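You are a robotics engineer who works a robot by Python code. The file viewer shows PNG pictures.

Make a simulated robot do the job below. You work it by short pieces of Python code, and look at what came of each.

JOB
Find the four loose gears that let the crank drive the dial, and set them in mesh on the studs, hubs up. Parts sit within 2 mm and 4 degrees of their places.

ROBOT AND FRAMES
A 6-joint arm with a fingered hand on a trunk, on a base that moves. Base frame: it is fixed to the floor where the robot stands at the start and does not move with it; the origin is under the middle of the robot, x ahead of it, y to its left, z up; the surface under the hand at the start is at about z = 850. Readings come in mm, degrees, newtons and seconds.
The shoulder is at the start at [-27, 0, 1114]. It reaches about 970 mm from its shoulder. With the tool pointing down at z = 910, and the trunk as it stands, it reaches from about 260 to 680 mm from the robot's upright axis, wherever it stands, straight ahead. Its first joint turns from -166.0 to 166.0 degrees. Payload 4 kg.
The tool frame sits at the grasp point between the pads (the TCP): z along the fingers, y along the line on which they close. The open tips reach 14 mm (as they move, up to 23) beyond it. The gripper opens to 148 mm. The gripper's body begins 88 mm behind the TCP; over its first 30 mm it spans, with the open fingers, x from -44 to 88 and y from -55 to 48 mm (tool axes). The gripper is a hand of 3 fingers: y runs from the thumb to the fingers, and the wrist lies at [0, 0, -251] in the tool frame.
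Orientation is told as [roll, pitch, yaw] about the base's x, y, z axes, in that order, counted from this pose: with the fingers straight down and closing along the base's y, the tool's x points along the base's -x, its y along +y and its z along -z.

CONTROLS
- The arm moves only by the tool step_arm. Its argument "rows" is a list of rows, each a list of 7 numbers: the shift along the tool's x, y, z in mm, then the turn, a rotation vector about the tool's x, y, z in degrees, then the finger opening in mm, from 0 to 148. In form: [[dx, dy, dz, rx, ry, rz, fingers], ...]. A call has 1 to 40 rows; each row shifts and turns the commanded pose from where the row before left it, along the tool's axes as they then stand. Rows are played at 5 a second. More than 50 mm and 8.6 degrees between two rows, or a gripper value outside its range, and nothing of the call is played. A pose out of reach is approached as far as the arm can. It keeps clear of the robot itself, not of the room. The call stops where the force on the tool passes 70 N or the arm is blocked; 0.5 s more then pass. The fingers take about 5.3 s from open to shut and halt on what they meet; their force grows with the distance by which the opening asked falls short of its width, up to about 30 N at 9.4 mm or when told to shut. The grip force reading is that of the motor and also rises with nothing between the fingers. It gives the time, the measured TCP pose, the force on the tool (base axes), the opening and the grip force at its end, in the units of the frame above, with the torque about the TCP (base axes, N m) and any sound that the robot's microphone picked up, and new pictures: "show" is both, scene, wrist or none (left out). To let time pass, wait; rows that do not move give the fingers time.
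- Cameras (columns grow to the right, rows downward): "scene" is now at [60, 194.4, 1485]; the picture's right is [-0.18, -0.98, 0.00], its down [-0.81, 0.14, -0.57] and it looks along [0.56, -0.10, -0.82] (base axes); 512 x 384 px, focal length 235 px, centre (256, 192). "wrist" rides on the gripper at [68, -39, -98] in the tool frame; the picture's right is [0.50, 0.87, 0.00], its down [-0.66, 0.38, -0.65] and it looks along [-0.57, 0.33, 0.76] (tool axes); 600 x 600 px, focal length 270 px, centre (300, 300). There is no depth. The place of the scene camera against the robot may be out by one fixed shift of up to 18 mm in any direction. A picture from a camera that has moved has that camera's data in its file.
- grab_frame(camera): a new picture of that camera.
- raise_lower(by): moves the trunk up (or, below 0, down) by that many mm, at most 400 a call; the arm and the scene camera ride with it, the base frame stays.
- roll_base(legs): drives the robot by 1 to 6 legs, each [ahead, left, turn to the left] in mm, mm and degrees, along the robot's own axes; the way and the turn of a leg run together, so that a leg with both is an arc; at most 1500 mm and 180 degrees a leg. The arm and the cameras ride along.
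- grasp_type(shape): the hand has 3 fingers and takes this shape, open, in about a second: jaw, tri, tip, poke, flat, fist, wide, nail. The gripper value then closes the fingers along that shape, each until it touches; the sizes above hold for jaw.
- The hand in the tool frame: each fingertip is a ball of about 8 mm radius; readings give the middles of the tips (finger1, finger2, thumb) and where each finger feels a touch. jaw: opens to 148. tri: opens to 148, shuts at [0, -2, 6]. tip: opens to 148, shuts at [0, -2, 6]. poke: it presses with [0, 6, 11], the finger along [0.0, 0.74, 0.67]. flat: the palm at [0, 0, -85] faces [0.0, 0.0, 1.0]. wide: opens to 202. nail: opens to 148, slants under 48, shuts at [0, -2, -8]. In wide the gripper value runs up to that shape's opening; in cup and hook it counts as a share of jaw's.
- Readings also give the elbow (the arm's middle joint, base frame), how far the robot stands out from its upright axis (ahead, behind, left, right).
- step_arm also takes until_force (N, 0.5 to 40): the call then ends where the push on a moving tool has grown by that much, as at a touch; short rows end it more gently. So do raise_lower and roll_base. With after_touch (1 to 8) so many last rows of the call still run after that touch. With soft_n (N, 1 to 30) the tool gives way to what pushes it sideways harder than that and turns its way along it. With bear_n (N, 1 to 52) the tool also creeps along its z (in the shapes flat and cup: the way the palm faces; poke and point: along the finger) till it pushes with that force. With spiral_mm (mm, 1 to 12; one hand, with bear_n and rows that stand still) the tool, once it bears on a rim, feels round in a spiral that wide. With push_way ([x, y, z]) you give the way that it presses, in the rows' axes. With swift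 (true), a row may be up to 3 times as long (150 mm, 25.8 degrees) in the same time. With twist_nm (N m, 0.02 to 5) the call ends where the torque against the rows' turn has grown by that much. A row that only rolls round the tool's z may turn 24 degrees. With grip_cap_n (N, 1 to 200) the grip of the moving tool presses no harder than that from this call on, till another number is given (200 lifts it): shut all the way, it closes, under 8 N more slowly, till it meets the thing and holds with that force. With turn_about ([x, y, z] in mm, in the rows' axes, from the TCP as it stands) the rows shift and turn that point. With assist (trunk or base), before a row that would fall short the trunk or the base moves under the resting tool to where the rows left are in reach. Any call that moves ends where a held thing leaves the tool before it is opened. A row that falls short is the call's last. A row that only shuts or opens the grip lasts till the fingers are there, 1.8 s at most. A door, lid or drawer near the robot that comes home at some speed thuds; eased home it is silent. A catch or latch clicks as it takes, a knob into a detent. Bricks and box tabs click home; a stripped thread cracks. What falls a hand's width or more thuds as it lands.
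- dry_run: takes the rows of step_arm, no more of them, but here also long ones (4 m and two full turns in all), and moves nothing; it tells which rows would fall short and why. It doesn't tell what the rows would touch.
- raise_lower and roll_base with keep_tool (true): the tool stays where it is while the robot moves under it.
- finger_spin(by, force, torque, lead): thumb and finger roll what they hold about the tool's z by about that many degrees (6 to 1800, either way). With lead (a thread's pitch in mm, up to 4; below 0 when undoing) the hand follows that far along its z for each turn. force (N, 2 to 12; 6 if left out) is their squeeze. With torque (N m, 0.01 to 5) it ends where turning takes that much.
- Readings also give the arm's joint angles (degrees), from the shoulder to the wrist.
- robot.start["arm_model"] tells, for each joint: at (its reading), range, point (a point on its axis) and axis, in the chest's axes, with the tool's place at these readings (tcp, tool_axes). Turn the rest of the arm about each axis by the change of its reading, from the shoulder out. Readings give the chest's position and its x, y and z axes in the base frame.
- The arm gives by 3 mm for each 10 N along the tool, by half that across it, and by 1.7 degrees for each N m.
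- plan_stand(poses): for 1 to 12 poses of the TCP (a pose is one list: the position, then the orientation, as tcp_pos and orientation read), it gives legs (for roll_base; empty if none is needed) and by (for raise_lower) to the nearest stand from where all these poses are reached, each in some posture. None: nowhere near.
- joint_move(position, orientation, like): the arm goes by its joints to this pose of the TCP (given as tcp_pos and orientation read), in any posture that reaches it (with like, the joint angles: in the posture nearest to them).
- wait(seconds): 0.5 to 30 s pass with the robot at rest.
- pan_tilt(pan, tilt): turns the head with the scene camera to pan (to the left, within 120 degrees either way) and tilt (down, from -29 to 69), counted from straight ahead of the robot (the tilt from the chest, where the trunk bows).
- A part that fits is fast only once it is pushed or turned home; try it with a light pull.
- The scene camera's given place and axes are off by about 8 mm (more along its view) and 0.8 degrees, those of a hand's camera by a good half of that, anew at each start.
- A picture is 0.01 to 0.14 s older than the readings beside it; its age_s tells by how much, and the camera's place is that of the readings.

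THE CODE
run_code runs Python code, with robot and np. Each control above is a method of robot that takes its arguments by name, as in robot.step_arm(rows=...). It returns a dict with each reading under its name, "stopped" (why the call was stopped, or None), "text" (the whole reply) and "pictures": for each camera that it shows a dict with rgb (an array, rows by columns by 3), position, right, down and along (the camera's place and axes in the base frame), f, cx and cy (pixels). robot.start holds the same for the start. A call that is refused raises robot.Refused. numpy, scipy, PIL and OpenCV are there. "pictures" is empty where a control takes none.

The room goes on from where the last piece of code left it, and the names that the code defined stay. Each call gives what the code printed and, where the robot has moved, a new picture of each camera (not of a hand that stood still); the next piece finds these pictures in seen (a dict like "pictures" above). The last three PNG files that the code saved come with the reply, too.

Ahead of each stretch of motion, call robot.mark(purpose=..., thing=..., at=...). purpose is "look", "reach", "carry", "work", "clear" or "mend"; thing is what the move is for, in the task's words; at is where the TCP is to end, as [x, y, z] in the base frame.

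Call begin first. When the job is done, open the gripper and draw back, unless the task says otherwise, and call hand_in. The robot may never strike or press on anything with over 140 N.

Request:
begin()

```text
The code runs in /workdir/runs/start0.
t: 0.0
tcp_pos: [248.1, 241.4, 1108.8]
orientation: [0.0, 0.0, 0.0]
contact_force: [0.4, -0.1, -0.4]
ft_torque: [-0.03, -0.02, -0.02]
finger_gap: 148.1
grip_force: 0.1
shape: jaw
fingertips: [[71.2, 41.3, 5.6], [-70.3, 41.3, 6.3], [0.6, -81.7, 6.4]]
joint angles: [-45.5, -5.3, 0.0, 117.1, -6.6, 62.6, -41.8]
elbow: [27.2, 3.9, 1487.4]
trunk travel left (down, up): [-265.0, 52.0]
robot x, y, heading: [3.3, -2.0, -0.3]
stands out: [330.0, 285.0, 346.0, 260.0]
chest position: [-58.3, -0.2, 1117.6]
chest axes: [[0.9898, 0.0, -0.1423], [0.0, 1.0, 0.0], [0.1423, 0.0, 0.9898]]
head pan, tilt: [-10.2, 55.0]
at 0 s; pictures: scene, wrist
```

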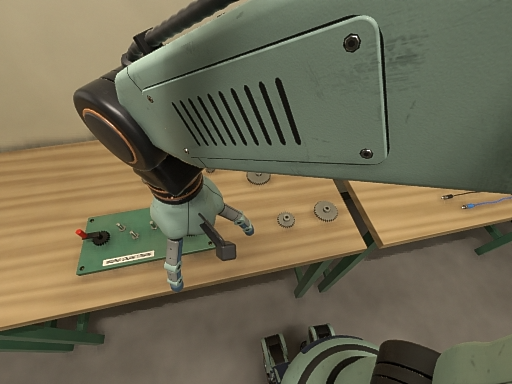

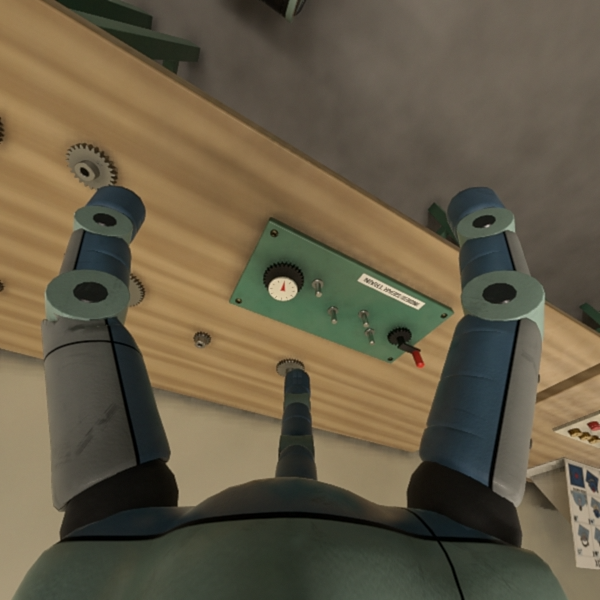

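```python
import cv2, json
from PIL import Image
s=robot.start
for k,v in s.items():
    if k=='pictures':
        for c,p in v.items():
            print(c,{kk:(vv if kk!='rgb' else vv.shape) for kk,vv in p.items()})
    else: print(k,v)
def up(p,name,box=None,sc=3):
    im=p['rgb'] if isinstance(p,dict) else p
    if box: im=im[box[1]:box[3],box[0]:box[2]]
    im=cv2.resize(im,None,fx=sc,fy=sc,interpolation=cv2.INTER_CUBIC)
    Image.fromarray(im).save(name)
up(s['pictures']['scene'],'a.png',(50,140,400,320),4)
up(s['pictures']['wrist'],'b.png',(180,200,480,400),4)
```

```text
stopped None
text t: 0.0
tcp_pos: [248.1, 241.4, 1108.8]
orientation: [0.0, 0.0, 0.0]
contact_force: [0.4, -0.1, -0.4]
ft_torque: [-0.03, -0.02, -0.02]
finger_gap: 148.1
grip_force: 0.1
shape: jaw
fingertips: [[71.2, 41.3, 5.6], [-70.3, 41.3, 6.3], [0.6, -81.7, 6.4]]
joint angles: [-45.5, -5.3, 0.0, 117.1, -6.6, 62.6, -41.8]
elbow: [27.2, 3.9, 1487.4]
trunk travel left (down, up): [-265.0, 52.0]
robot x, y, heading: [3.3, -2.0, -0.3]
stands out: [330.0, 285.0, 346.0, 260.0]
chest position: [-58.3, -0.2, 1117.6]
chest axes: [[0.9898, 0.0, -0.1423], [0.0, 1.0, 0.0], [0.1423, 0.0, 0.9898]]
head pan, tilt: [-10.2, 55.0]
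t 0.0
tcp_pos [248.1, 241.4, 1108.8]
orientation [0.0, 0.0, 0.0]
contact_force [0.4, -0.1, -0.4]
ft_torque [-0.03, -0.02, -0.02]
finger_gap 148.1
grip_force 0.1
shape jaw
fingertips [[71.2, 41.3, 5.6], [-70.3, 41.3, 6.3], [0.6, -81.7, 6.4]]
joint angles [-45.5, -5.3, 0.0, 117.1, -6.6, 62.6, -41.8]
elbow [27.2, 3.9, 1487.4]
trunk travel left (down, up) [-265.0, 52.0]
robot x, y, heading [3.3, -2.0, -0.3]
stands out [330.0, 285.0, 346.0, 260.0]
chest position [-58.3, -0.2, 1117.6]
chest axes [[0.9898, 0.0, -0.1423], [0.0, 1.0, 0.0], [0.1423, 0.0, 0.9898]]
head pan, tilt [-10.2, 55.0]
scene {'position': array([  60. ,  194.4, 1485. ]), 'right': array([-0.177 , -0.9842,  0.    ]), 'down': array([-0.8063,  0.145 , -0.5734]), 'along': array([ 0.5644, -0.1015, -0.8192]), 'f': 234.6, 'cx': 256.0, 'cy': 192.0, 'age_s': 0.032, 'rgb': (384, 512, 3)}
wrist {'position': array([ 179.9,  202. , 1208.6]), 'right': array([-5.003e-01,  8.659e-01, -5.000e-04]), 'down': array([0.655 , 0.3788, 0.6538]), 'along': array([ 0.5663,  0.3267, -0.7567]), 'f': 269.8, 'cx': 300.0, 'cy': 300.0, 'age_s': 0.033, 'rgb': (600, 600, 3)}
arm_model {'at': [-45.49, -5.31, 0.0, 117.14, -6.57, 62.56, -41.77], 'range': [[-164.0, 164.0], [-84.0, 118.0], [0.0, 0.0], [2.0, 147.0], [-164.0, 164.0], [-115.0, 115.0], [-172.0, 172.0]], 'point': [[30.0, 0.0, -167.5], [30.0, 0.0, 0.0], [22.7, -7.4, 111.8], [32.2, 2.3, 376.3], [114.1, 85.6, 370.5], [267.0, 241.1, 283.1], [277.0, 241.1, 213.8]], 'axis': [[0.0, 0.0, -1.0], [-0.7131, 0.701, 0.0], [0.0, 0.0, 0.0], [-0.7131, 0.701, 0.0], [0.6508, 0.662, -0.3718], [-0.7383, 0.6661, -0.1061], [0.1424, 0.0001, -0.9898]], 'slides': [False, False, False, False, False, False, False], 'tcp': [302.7, 241.2, 35.0], 'tool_axes': [[-0.9898, -0.0001, -0.1424], [-0.0001, 1.0, 0.0001], [0.1424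, 0.0001, -0.9898]]}
at 0 s; pictures: a.png, b.png
```

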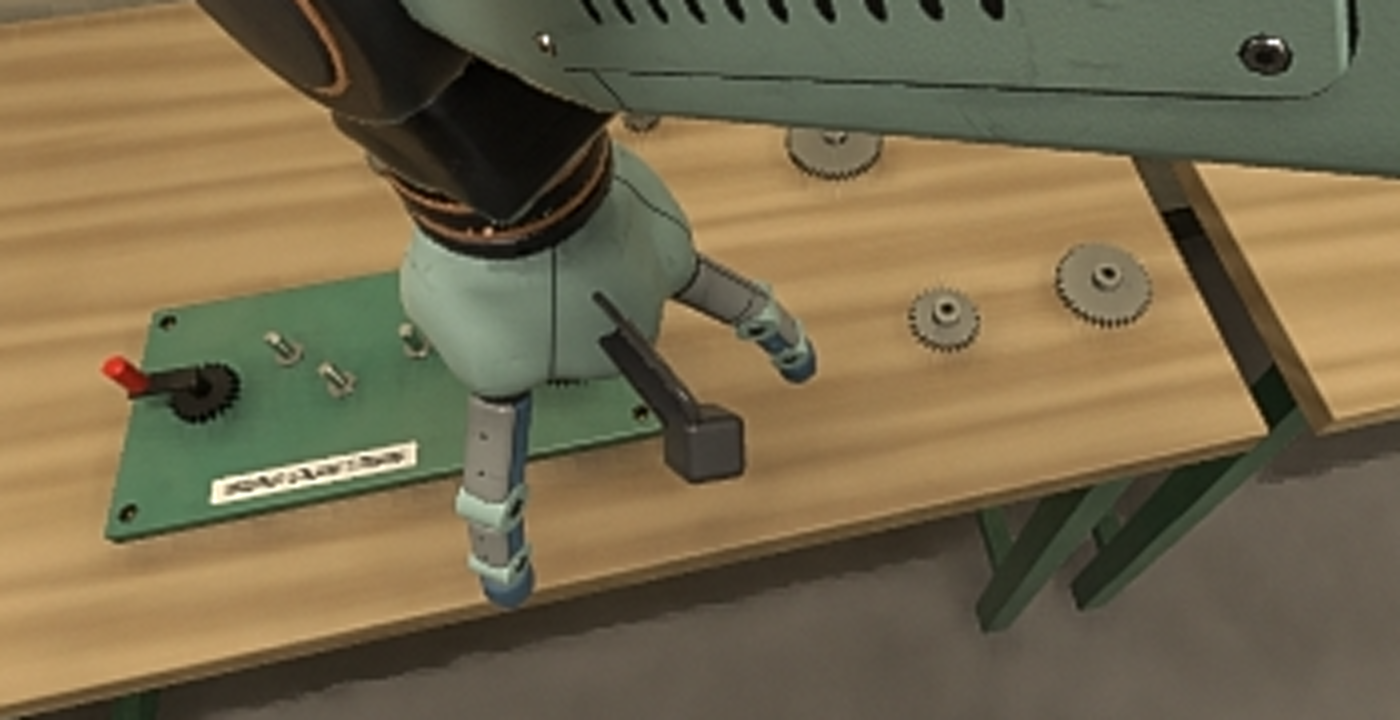

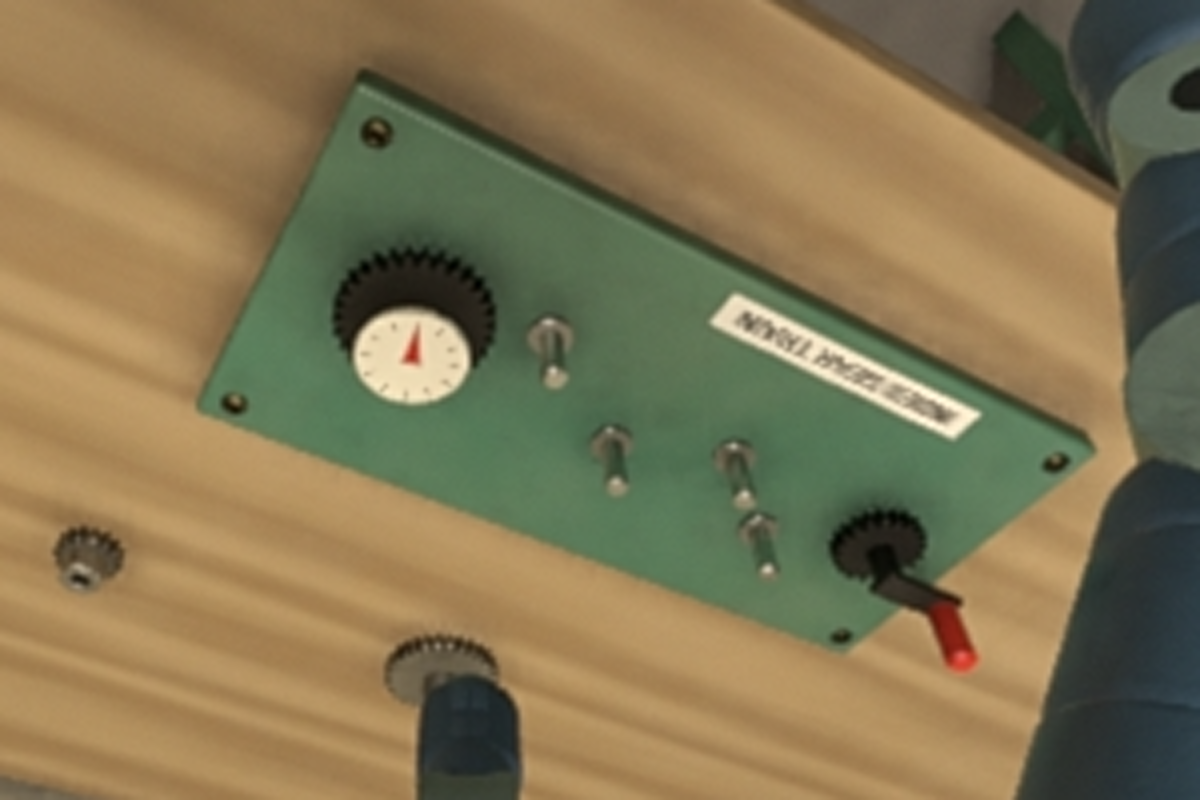

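```python
from scipy.spatial.transform import Rotation as Rot
def proj(p,X):
    d=np.asarray(X,float)-p['position']
    z=d@p['along']
    return np.stack([p['cx']+p['f']*(d@p['right'])/z, p['cy']+p['f']*(d@p['down'])/z],-1)
def ray(p,uv):
    u,v=uv
    return p['along']+p['right']*(u-p['cx'])/p['f']+p['down']*(v-p['cy'])/p['f']
def back(p,uv,z):
    d=ray(p,uv); return p['position']+d*(z-p['position'][2])/d[2]
def ortho(p,z,x0,x1,y0,y1,sc=2,grid=50,name=None):
    # picture: up=+x, left=+y
    xs=x1-(np.arange(int((x1-x0)*sc))+.5)/sc; ys=y1-(np.arange(int((y1-y0)*sc))+.5)/sc
    X,Y=np.meshgrid(xs,ys,indexing='ij')
    P=np.stack([X,Y,np.full_like(X,z)],-1)
    uv=proj(p,P).astype(np.float32)-0.5
    bad=((P-p['position'])@p['along'])<1
    uv[bad]=-10
    im=cv2.remap(p['rgb'],uv[...,0],uv[...,1],cv2.INTER_CUBIC)
    if grid:
        for x in np.arange(np.ceil(x0/grid)*grid,x1,grid):
            r=int((x1-x)*sc); cv2.line(im,(0,r),(10,r),(255,255,0),1); cv2.putText(im,'%d'%x,(12,r+4),0,0.4,(255,255,0),1)
            for y in np.arange(np.ceil(y0/grid)*grid,y1,grid):
                cv2.circle(im,(int((y1-y)*sc),r),1,(0,255,255),-1)
        for y in np.arange(np.ceil(y0/grid)*grid,y1,grid):
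            c=int((y1-y)*sc); cv2.line(im,(c,0),(c,10),(255,255,0),1); cv2.putText(im,'%d'%y,(c-12,22),0,0.4,(255,255,0),1)
    if name: Image.fromarray(im).save(name)
    return im
S0=s['pictures']['scene']; W0=s['pictures']['wrist']
ortho(S0,855,150,800,-350,650,1.4,name='a.png')
ortho(W0,855,150,800,-350,650,1.4,name='b.png')
```

```text
at 0 s; pictures: a.png, b.png
```

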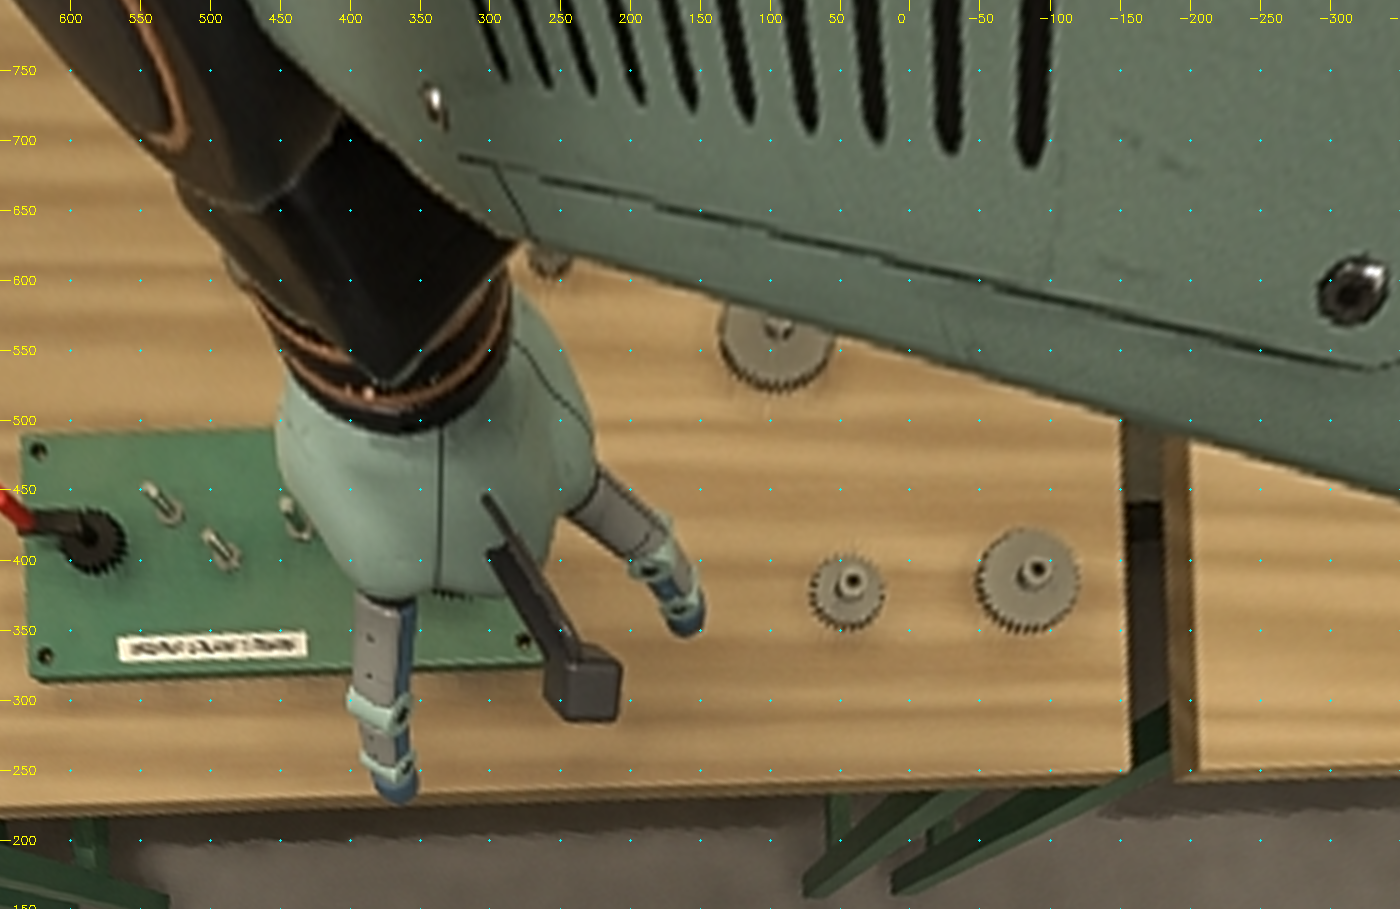

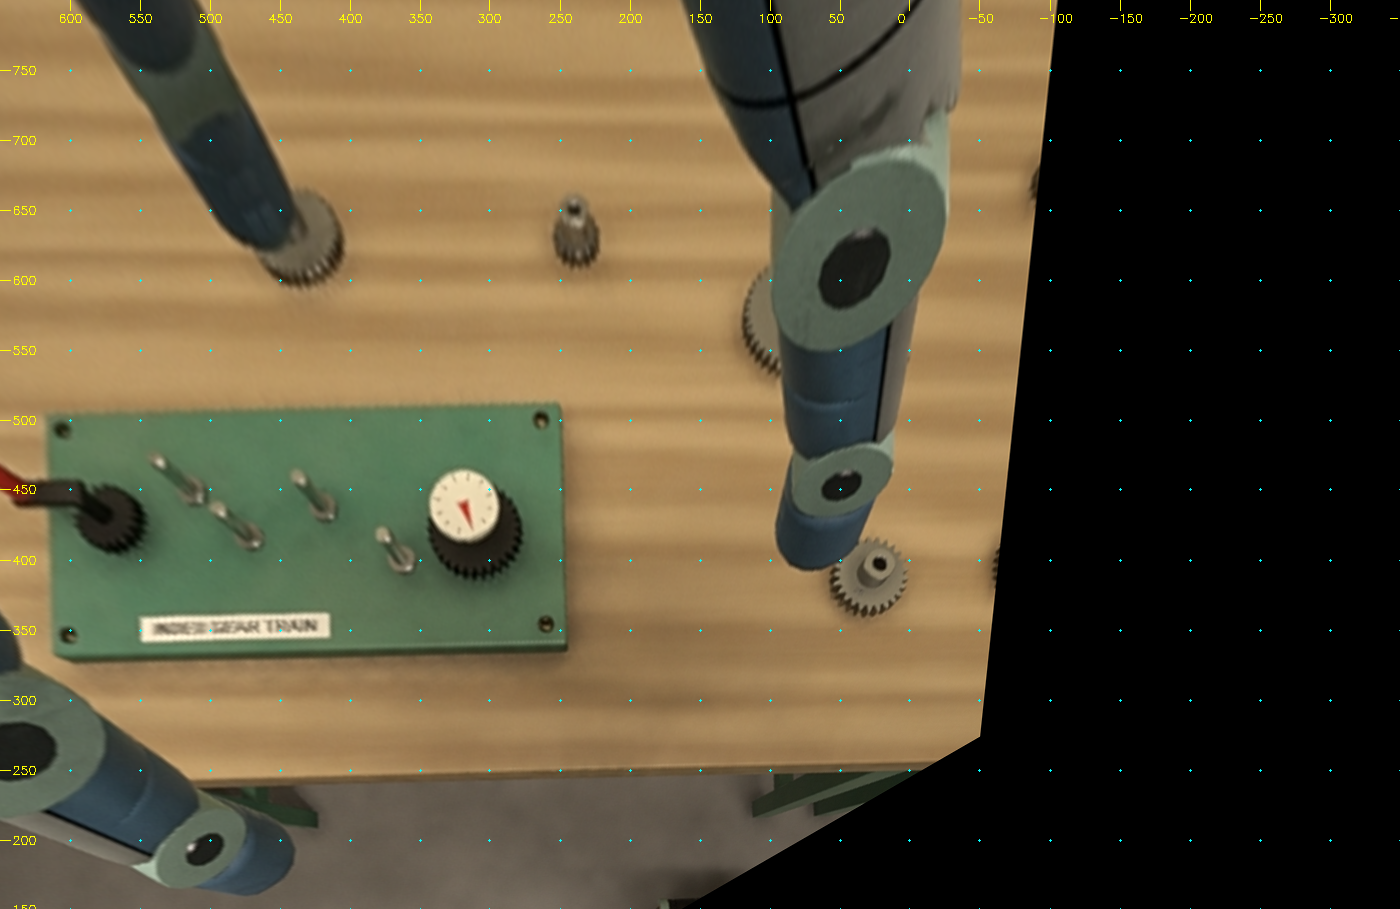

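```python
def grab(cam,n=6):
    ims=[]
    for i in range(n):
        r=robot.grab_frame(camera=cam); p=r['pictures'][cam]; ims.append(p['rgb'].astype(np.float32))
    p=dict(p); p['rgbf']=np.mean(ims,0); p['rgb']=np.clip(p['rgbf']+.5,0,255).astype(np.uint8)
    p['sd']=float(np.std(ims,0).mean())
    return p,r
W0,r=grab('wrist',8); print(r['text'],W0['sd'],W0['position'])
S0,r=grab('scene',8); print(r['text'],S0['sd'])
ortho(W0,862,320,520,240,660,3.5,name='a.png')
up(W0,'b.png',(250,250,440,380),7)
up(W0,'c.png',(0,90,240,370),4)
```

```text
taken 3.517143487930298 [ 179.9  202.  1208.6]
taken 0.7145630121231079
at 0 s; pictures: a.png, b.png, c.png
```

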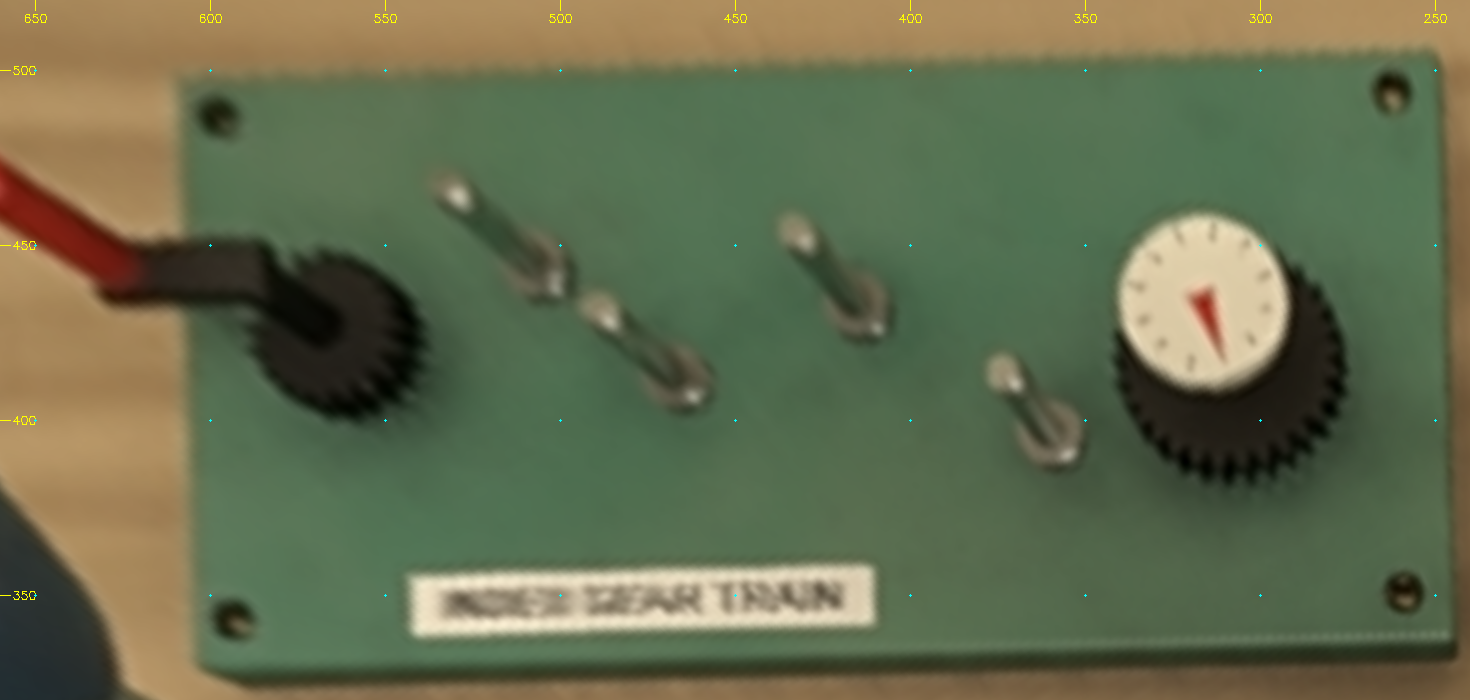

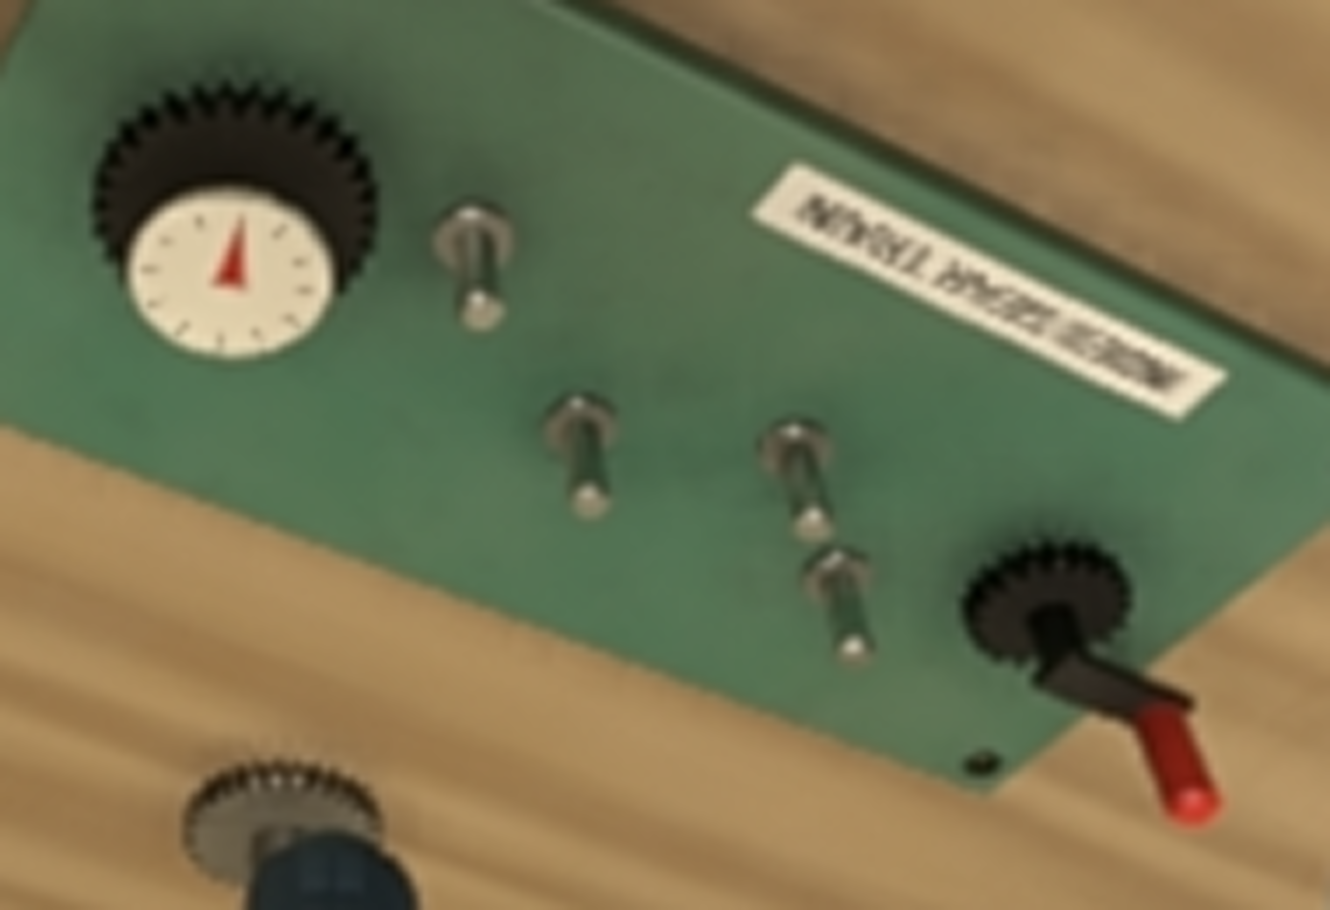

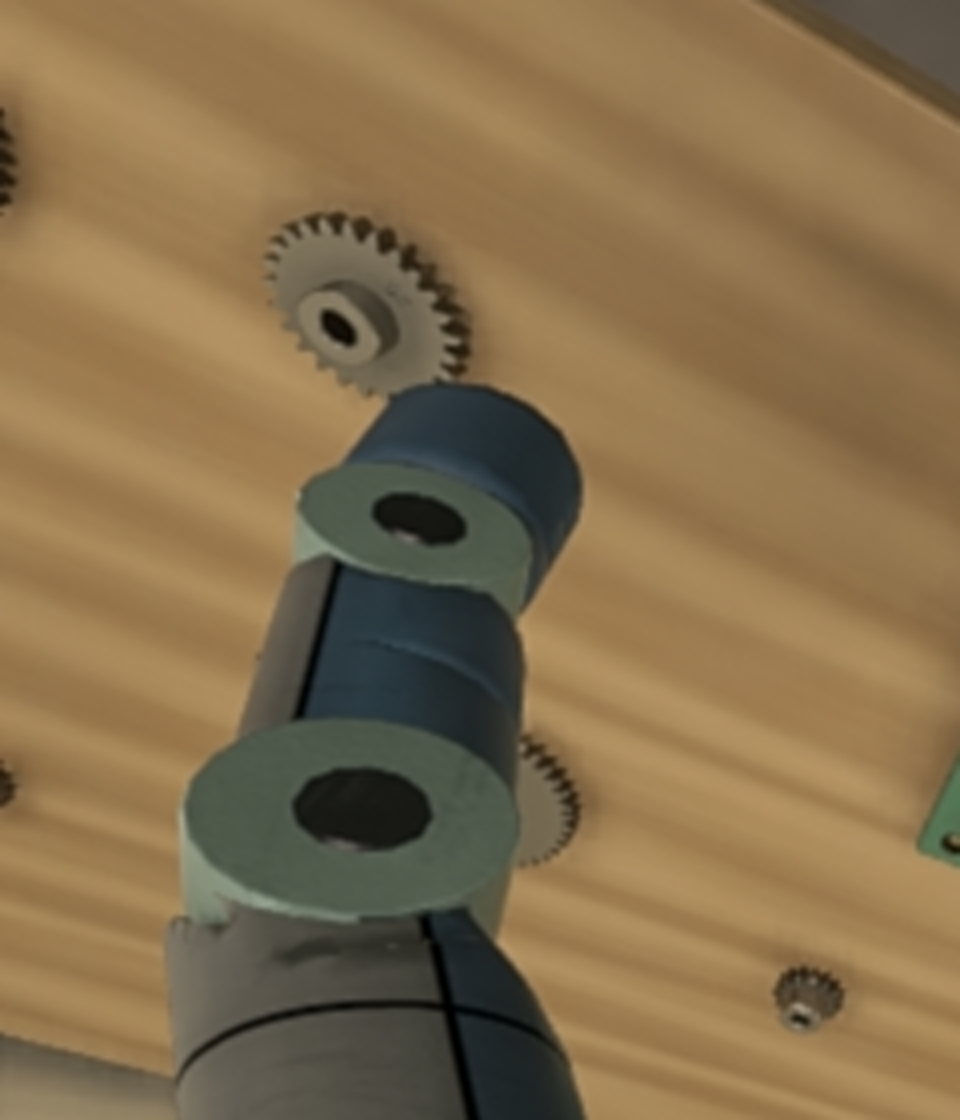

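```python
poses=[[388,28,875,0,0,-45],[395,359,940,0,0,-45],[570,80,875,0,0,0],[431,413,940,0,0,0],[628,238,875,0,0,0],[628,238,960,0,0,0],[411,464,940,0,0,0],[395,-100,875,0,0,0],[443,504,960,0,0,0],[443,504,890,0,0,0]]
print(robot.plan_stand(poses=poses))
for uv in [(102,340),(75,347),(300,295),(322,290),(270,340),(325,326)]:
    print(uv,back(S0,uv,20).round(0))
def Rtool(o):
    return Rot.from_euler('xyz',o,degrees=True).as_matrix()@np.diag([-1.,1,-1])
def longrow(p0,o0,p1,o1,g):
    R0=Rtool(o0);R1=Rtool(o1)
    return list(R0.T@(np.array(p1,float)-p0))+list(Rot.from_matrix(R0.T@R1).as_rotvec(degrees=True))+[g]
for P in poses:
    print(P,robot.dry_run(rows=[[float(x) for x in longrow(np.array(s['tcp_pos']),s['orientation'],P[:3],P[3:],100)]])['text'])
```

```text
{'stopped': None, 'text': 'legs: [[150.0, 150.0, 0.0]]\nby: 0.0', 'legs': [[150.0, 150.0, 0.0]], 'by': 0.0, 'pictures': {}}
(102, 340) [273. 983.  20.]
(75, 347) [ 266. 1116.   20.]
(300, 295) [ 302. -110.   20.]
(322, 290) [ 306. -245.   20.]
(270, 340) [116. 109.  20.]
(325, 326) [ 126. -199.   20.]
[388, 28, 875, 0, 0, -45] every row is in reach
fingertips at the last pose, as now bent (base frame): [[366.0, 107.0, 870.0], [467.0, 7.0, 870.0], [330.0, -30.0, 870.0]]
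[395, 359, 940, 0, 0, -45] every row is in reach
fingertips at the last pose, as now bent (base frame): [[373.0, 438.0, 935.0], [474.0, 338.0, 935.0], [336.0, 301.0, 935.0]]
[570, 80, 875, 0, 0, 0] every row is in reach
fingertips at the last pose, as now bent (base frame): [[498.0, 121.0, 870.0], [640.0, 121.0, 870.0], [570.0, -2.0, 870.0]]
[431, 413, 940, 0, 0, 0] every row is in reach
fingertips at the last pose, as now bent (base frame): [[359.0, 454.0, 935.0], [501.0, 454.0, 935.0], [430.0, 331.0, 935.0]]
[628, 238, 875, 0, 0, 0] every row is in reach
fingertips at the last pose, as now bent (base frame): [[556.0, 279.0, 870.0], [698.0, 279.0, 870.0], [627.0, 156.0, 870.0]]
[628, 238, 960, 0, 0, 0] every row is in reach
fingertips at the last pose, as now bent (base frame): [[556.0, 279.0, 955.0], [698.0, 279.0, 955.0], [627.0, 156.0, 955.0]]
[411, 464, 940, 0, 0, 0] every row is in reach
fingertips at the last pose, as now bent (base frame): [[339.0, 505.0, 935.0], [481.0, 505.0, 935.0], [410.0, 382.0, 935.0]]
[395, -100, 875, 0, 0, 0] every row is in reach
fingertips at the last pose, as now bent (base frame): [[324.0, -59.0, 870.0], [466.0, -59.0, 870.0], [395.0, -182.0, 870.0]]
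[443, 504, 960, 0, 0, 0] every row is in reach
fingertips at the last pose, as now bent (base frame): [[371.0, 545.0, 955.0], [513.0, 545.0, 955.0], [442.0, 422.0, 955.0]]
[443, 504, 890, 0, 0, 0] every row is in reach
fingertips at the last pose, as now bent (base frame): [[371.0, 545.0, 885.0], [513.0, 545.0, 885.0], [442.0, 422.0, 885.0]]
at 0 s; pictures: scene, wrist
```

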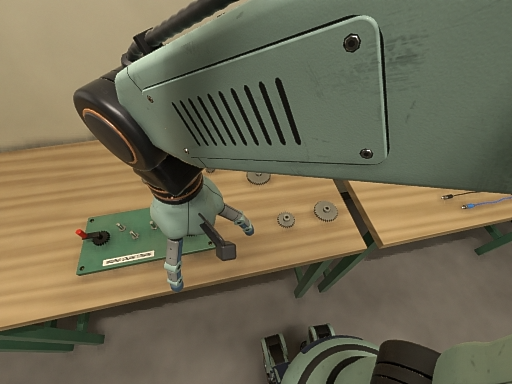

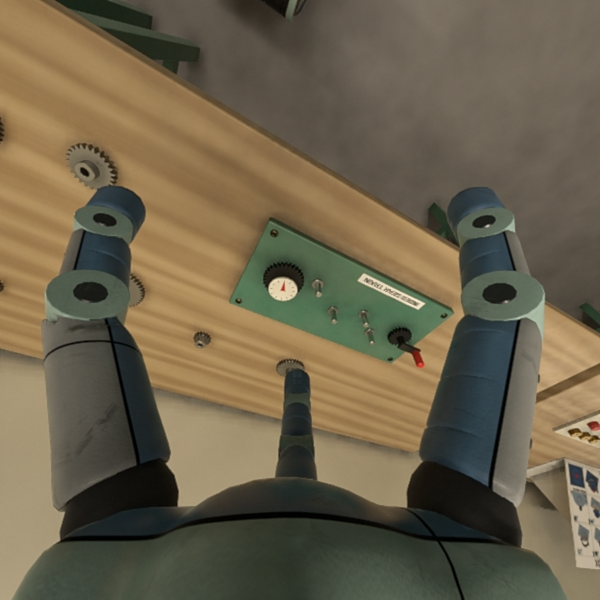

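```python
st=dict(s)
views={}
def keep(name,r,n=6,scene=False):
    p,_=grab('wrist',n); p['tcp']=np.array(r['tcp_pos']); p['ori']=np.array(r['orientation']); p['tips']=np.array(r['fingertips']); views[name]=p
    if scene:
        q,_=grab('scene',3); views[name+'_s']=q
    return p
W0['tcp']=np.array(s['tcp_pos']);W0['ori']=np.array(s['orientation']);W0['tips']=np.array(s['fingertips']);views['w0']=W0;views['w0_s']=S0
grip_cmd=148.
def brief(r):
    print({k:r.get(k) for k in ['t','stopped','tcp_pos','orientation','contact_force','ft_torque','finger_gap','grip_force','fingertips']})
    extra=[l for l in r['text'].split('\n') if not any(l.startswith(k) for k in ['t:','tcp_pos','orientation','contact_force','ft_torque','finger_gap','grip_force','fingertips','shape','elbow','trunk','robot x','stands','chest','head'])]
    print(' | '.join(extra))
def path_rows(p0,o0,pts,o1,g0,g1,step=35.,rstep=7.,nmin=2):
    # Bezier path through control points, eased; returns rows in tool axes
    C=np.array([p0]+list(pts),float); n=len(C)-1
    from math import comb
    tt=np.linspace(0,1,400)
    B=sum(comb(n,i)*(tt**i*(1-tt)**(n-i))[:,None]*C[i] for i in range(n+1))
    L=np.r_[0,np.cumsum(np.linalg.norm(np.diff(B,axis=0),axis=1))]+tt*1e-6
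    R0=Rtool(o0);R1=Rtool(o1); rv=Rot.from_matrix(R0.T@R1).as_rotvec()
    N=int(max(nmin,np.ceil(1.5*L[-1]/step),np.ceil(1.5*np.degrees(np.linalg.norm(rv))/rstep)))
    u=np.arange(N+1)/N; e=3*u**2-2*u**3
    P=np.stack([np.interp(e*L[-1],L,B[:,k]) for k in range(3)],1)
    rows=[]
    for i in range(N):
        Ra=R0@Rot.from_rotvec(rv*e[i]).as_matrix()
        rows.append([float(x) for x in list(Ra.T@(P[i+1]-P[i]))+list(np.degrees(rv*(e[i+1]-e[i])))+[g0+(g1-g0)*u[i+1]]])
    return rows
def go(pts,o1,g=None,step=40.,rstep=7.5,nmin=2,**kw):
    global st,grip_cmd
    if g is None: g=grip_cmd
    if np.ndim(pts)==1: pts=[pts]
    rows=path_rows(st['tcp_pos'],st['orientation'],pts,o1,grip_cmd,g,step,rstep,nmin)
    r=robot.step_arm(rows=rows,**kw); st=r; grip_cmd=g; brief(r); return r
robot.mark(purpose='reach',thing='loose gear for the stud beside the dial',at=[330,150,1030])
r=go([330,150,1030],[0,0,-20],g=105,nmin=8)
p=keep('w1',r,scene=True)
ortho(p,858,250,800,-250,650,1.6,name='a.png')
ortho(views['w1_s'],858,150,900,-350,900,1.2,name='b.png')
```

```text
{'t': 2.1, 'stopped': None, 'tcp_pos': [328.7, 150.9, 1031.2], 'orientation': [0.3, 0.1, -19.8], 'contact_force': [-0.1, 0.3, -0.1], 'ft_torque': [0.02, -0.02, -0.04], 'finger_gap': 106.0, 'grip_force': 0.1, 'fingertips': [[49.9, 29.2, 6.6], [-50.0, 29.2, 6.0], [0.1, -61.3, 6.3]]}
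joint angles: [-24.4, 1.9, 0.0, 121.0, -4.2, 49.5, -43.4] | joints allow a turn about the tool's z of: [210.0, -130.0]
at 2 s; pictures: scene, wrist, a.png, b.png
```

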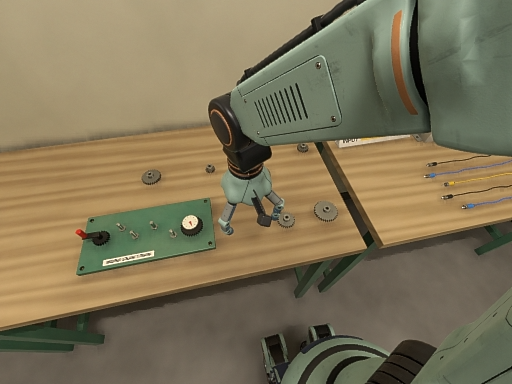

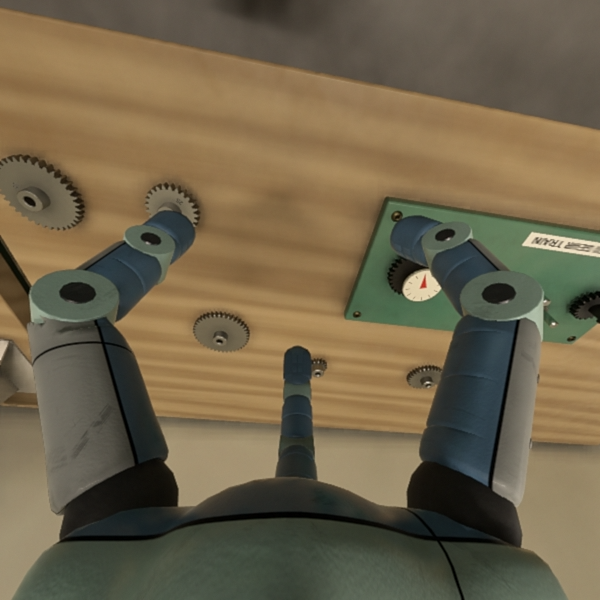

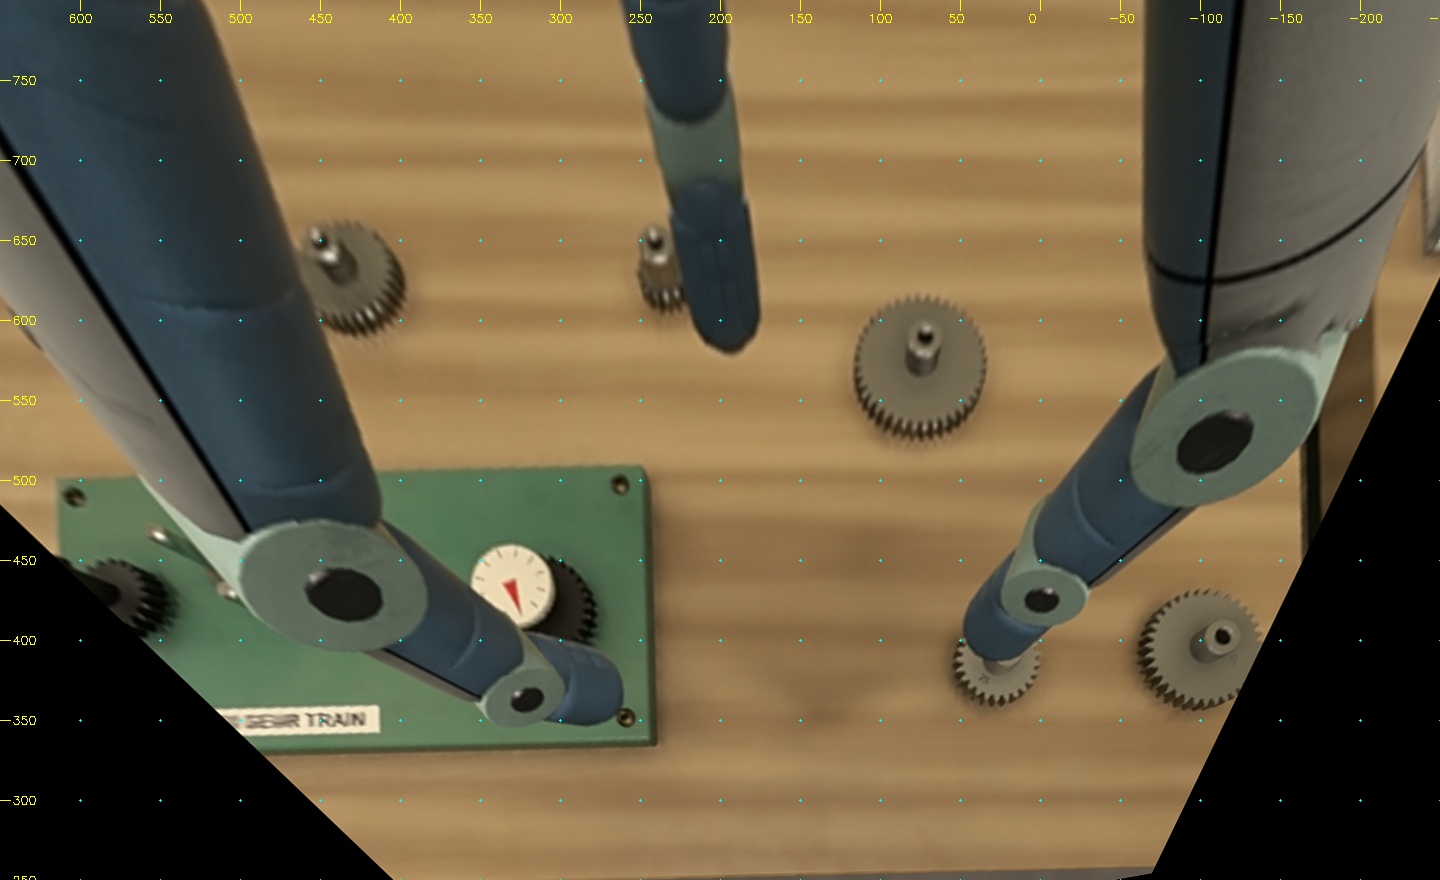

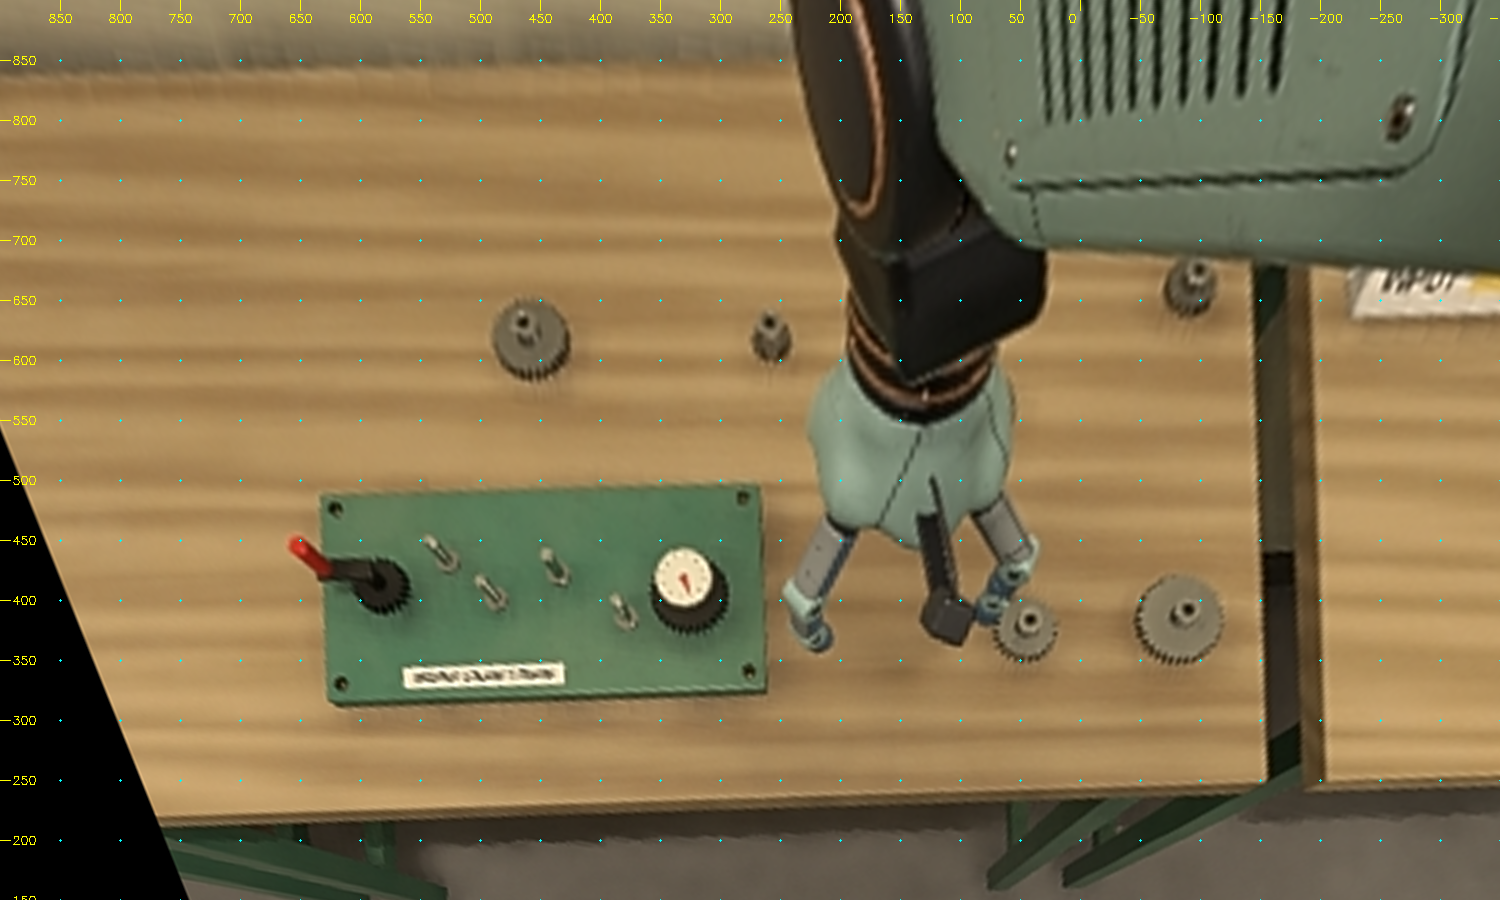

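```python
robot.mark(purpose='reach',thing='25-tooth loose gear',at=[385,27,935])
r=go([[378,45,1000],[385,27,935]],[0,0,-45],g=56,nmin=9)
p=keep('w2',r,scene=True)
ortho(p,860,330,440,-30,90,8,grid=10,name='a.png')
up(views['w1'],'b.png',(0,140,260,360),5)
up(p,'c.png',(200,150,400,420),4)
```

```text
{'t': 4.4, 'stopped': None, 'tcp_pos': [385.5, 25.1, 935.3], 'orientation': [-0.1, -0.3, -45.0], 'contact_force': [-0.9, 0.6, 0.9], 'ft_torque': [0.0, 0.0, -0.03], 'finger_gap': 55.5, 'grip_force': 0.0, 'fingertips': [[30.2, 16.7, 5.5], [-30.9, 16.5, 6.0], [0.8, -35.8, 6.0]]}
joint angles: [-3.8, 14.7, 0.0, 121.5, -1.5, 35.6, -40.1] | joints allow a turn about the tool's z of: [210.0, -130.0]
at 5 s; pictures: scene, wrist, a.png, b.png, c.png
```

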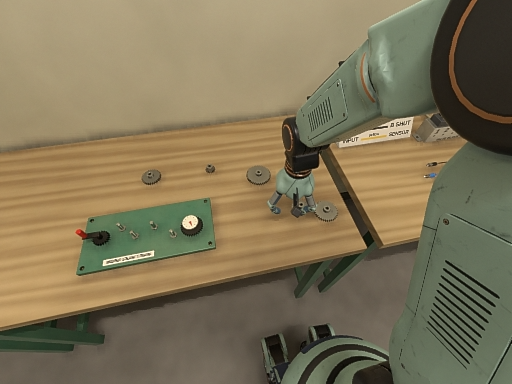

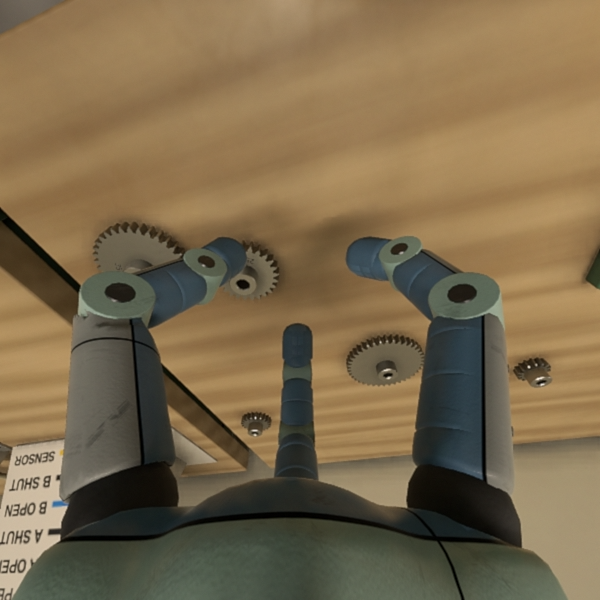

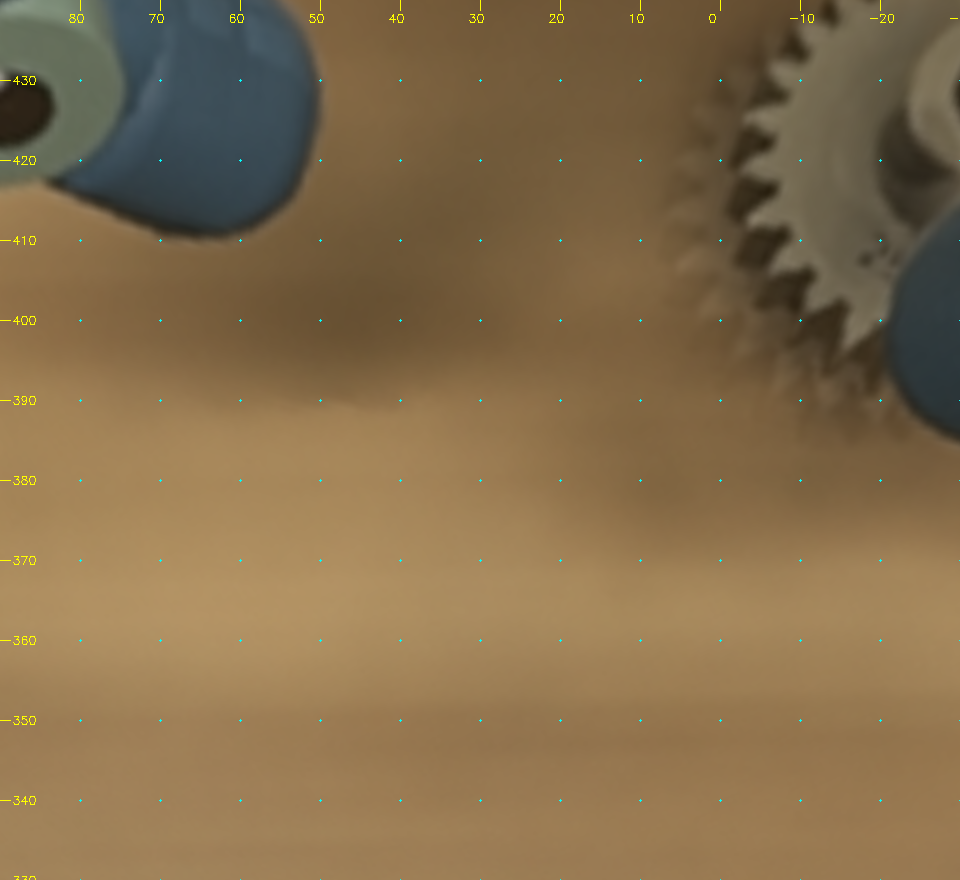

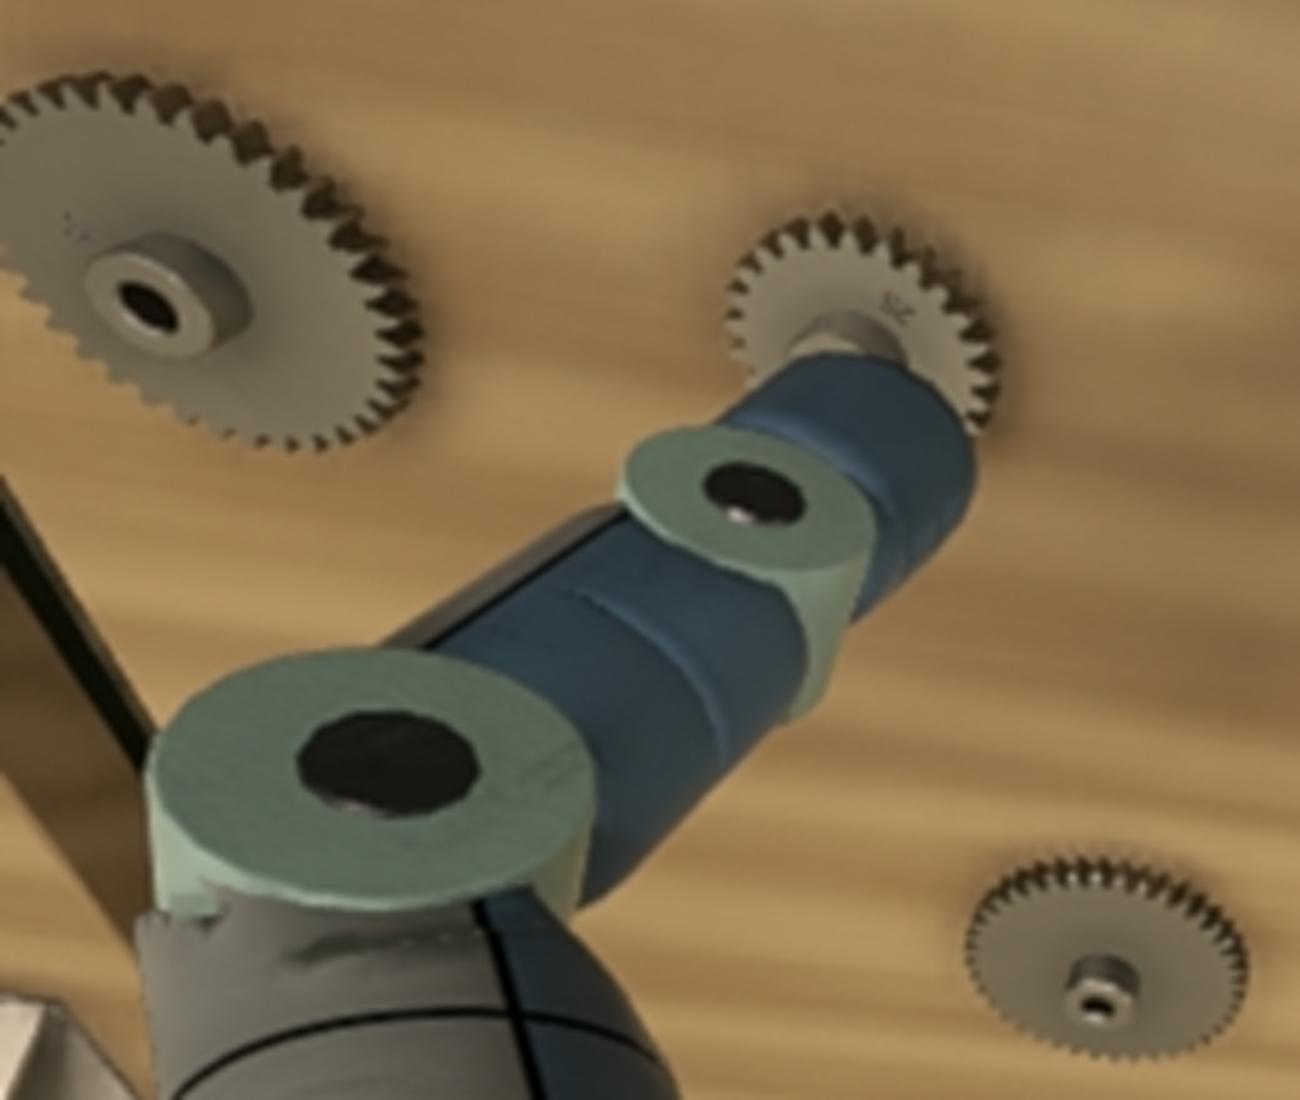

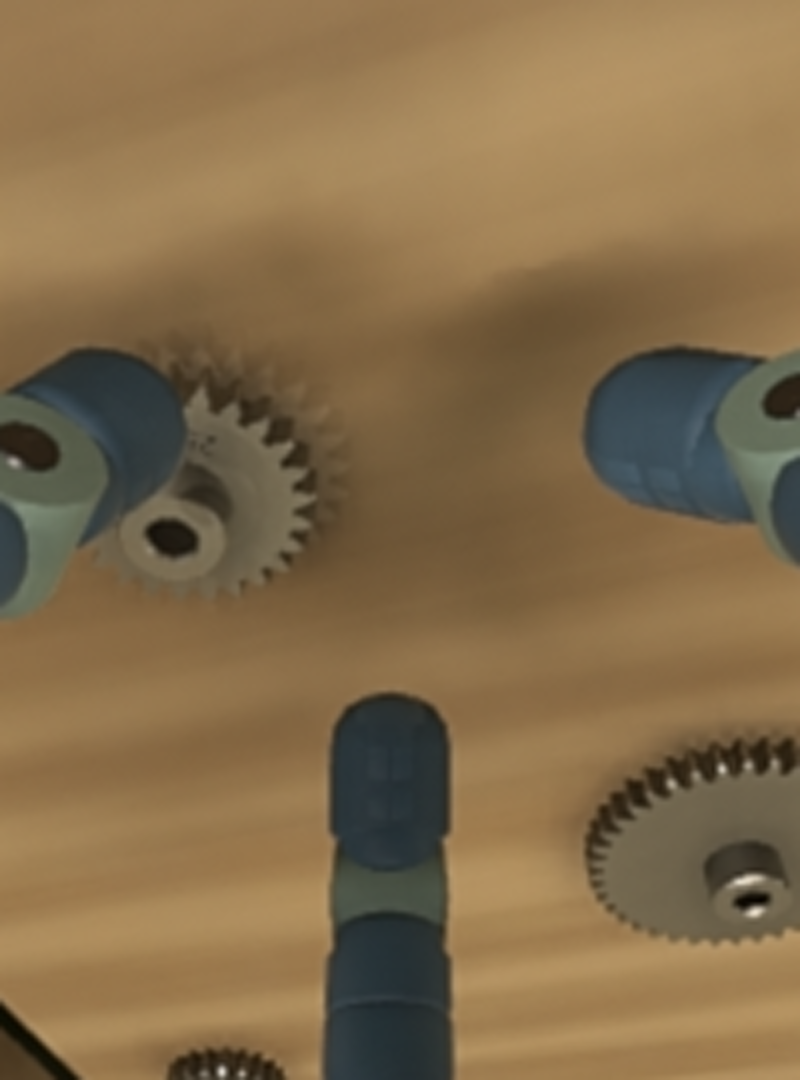

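```python
p=keep('w2',st,scene=True); print(p['sd'])
ortho(p,860,300,720,-200,300,2.5,name='a.png')
ortho(views['w2_s'],858,200,800,-250,700,1.5,name='b.png')
up(views['w2_s'],'c.png',(230,130,360,240),8)
```

```text
3.699756383895874
at 5 s; pictures: a.png, b.png, c.png
```

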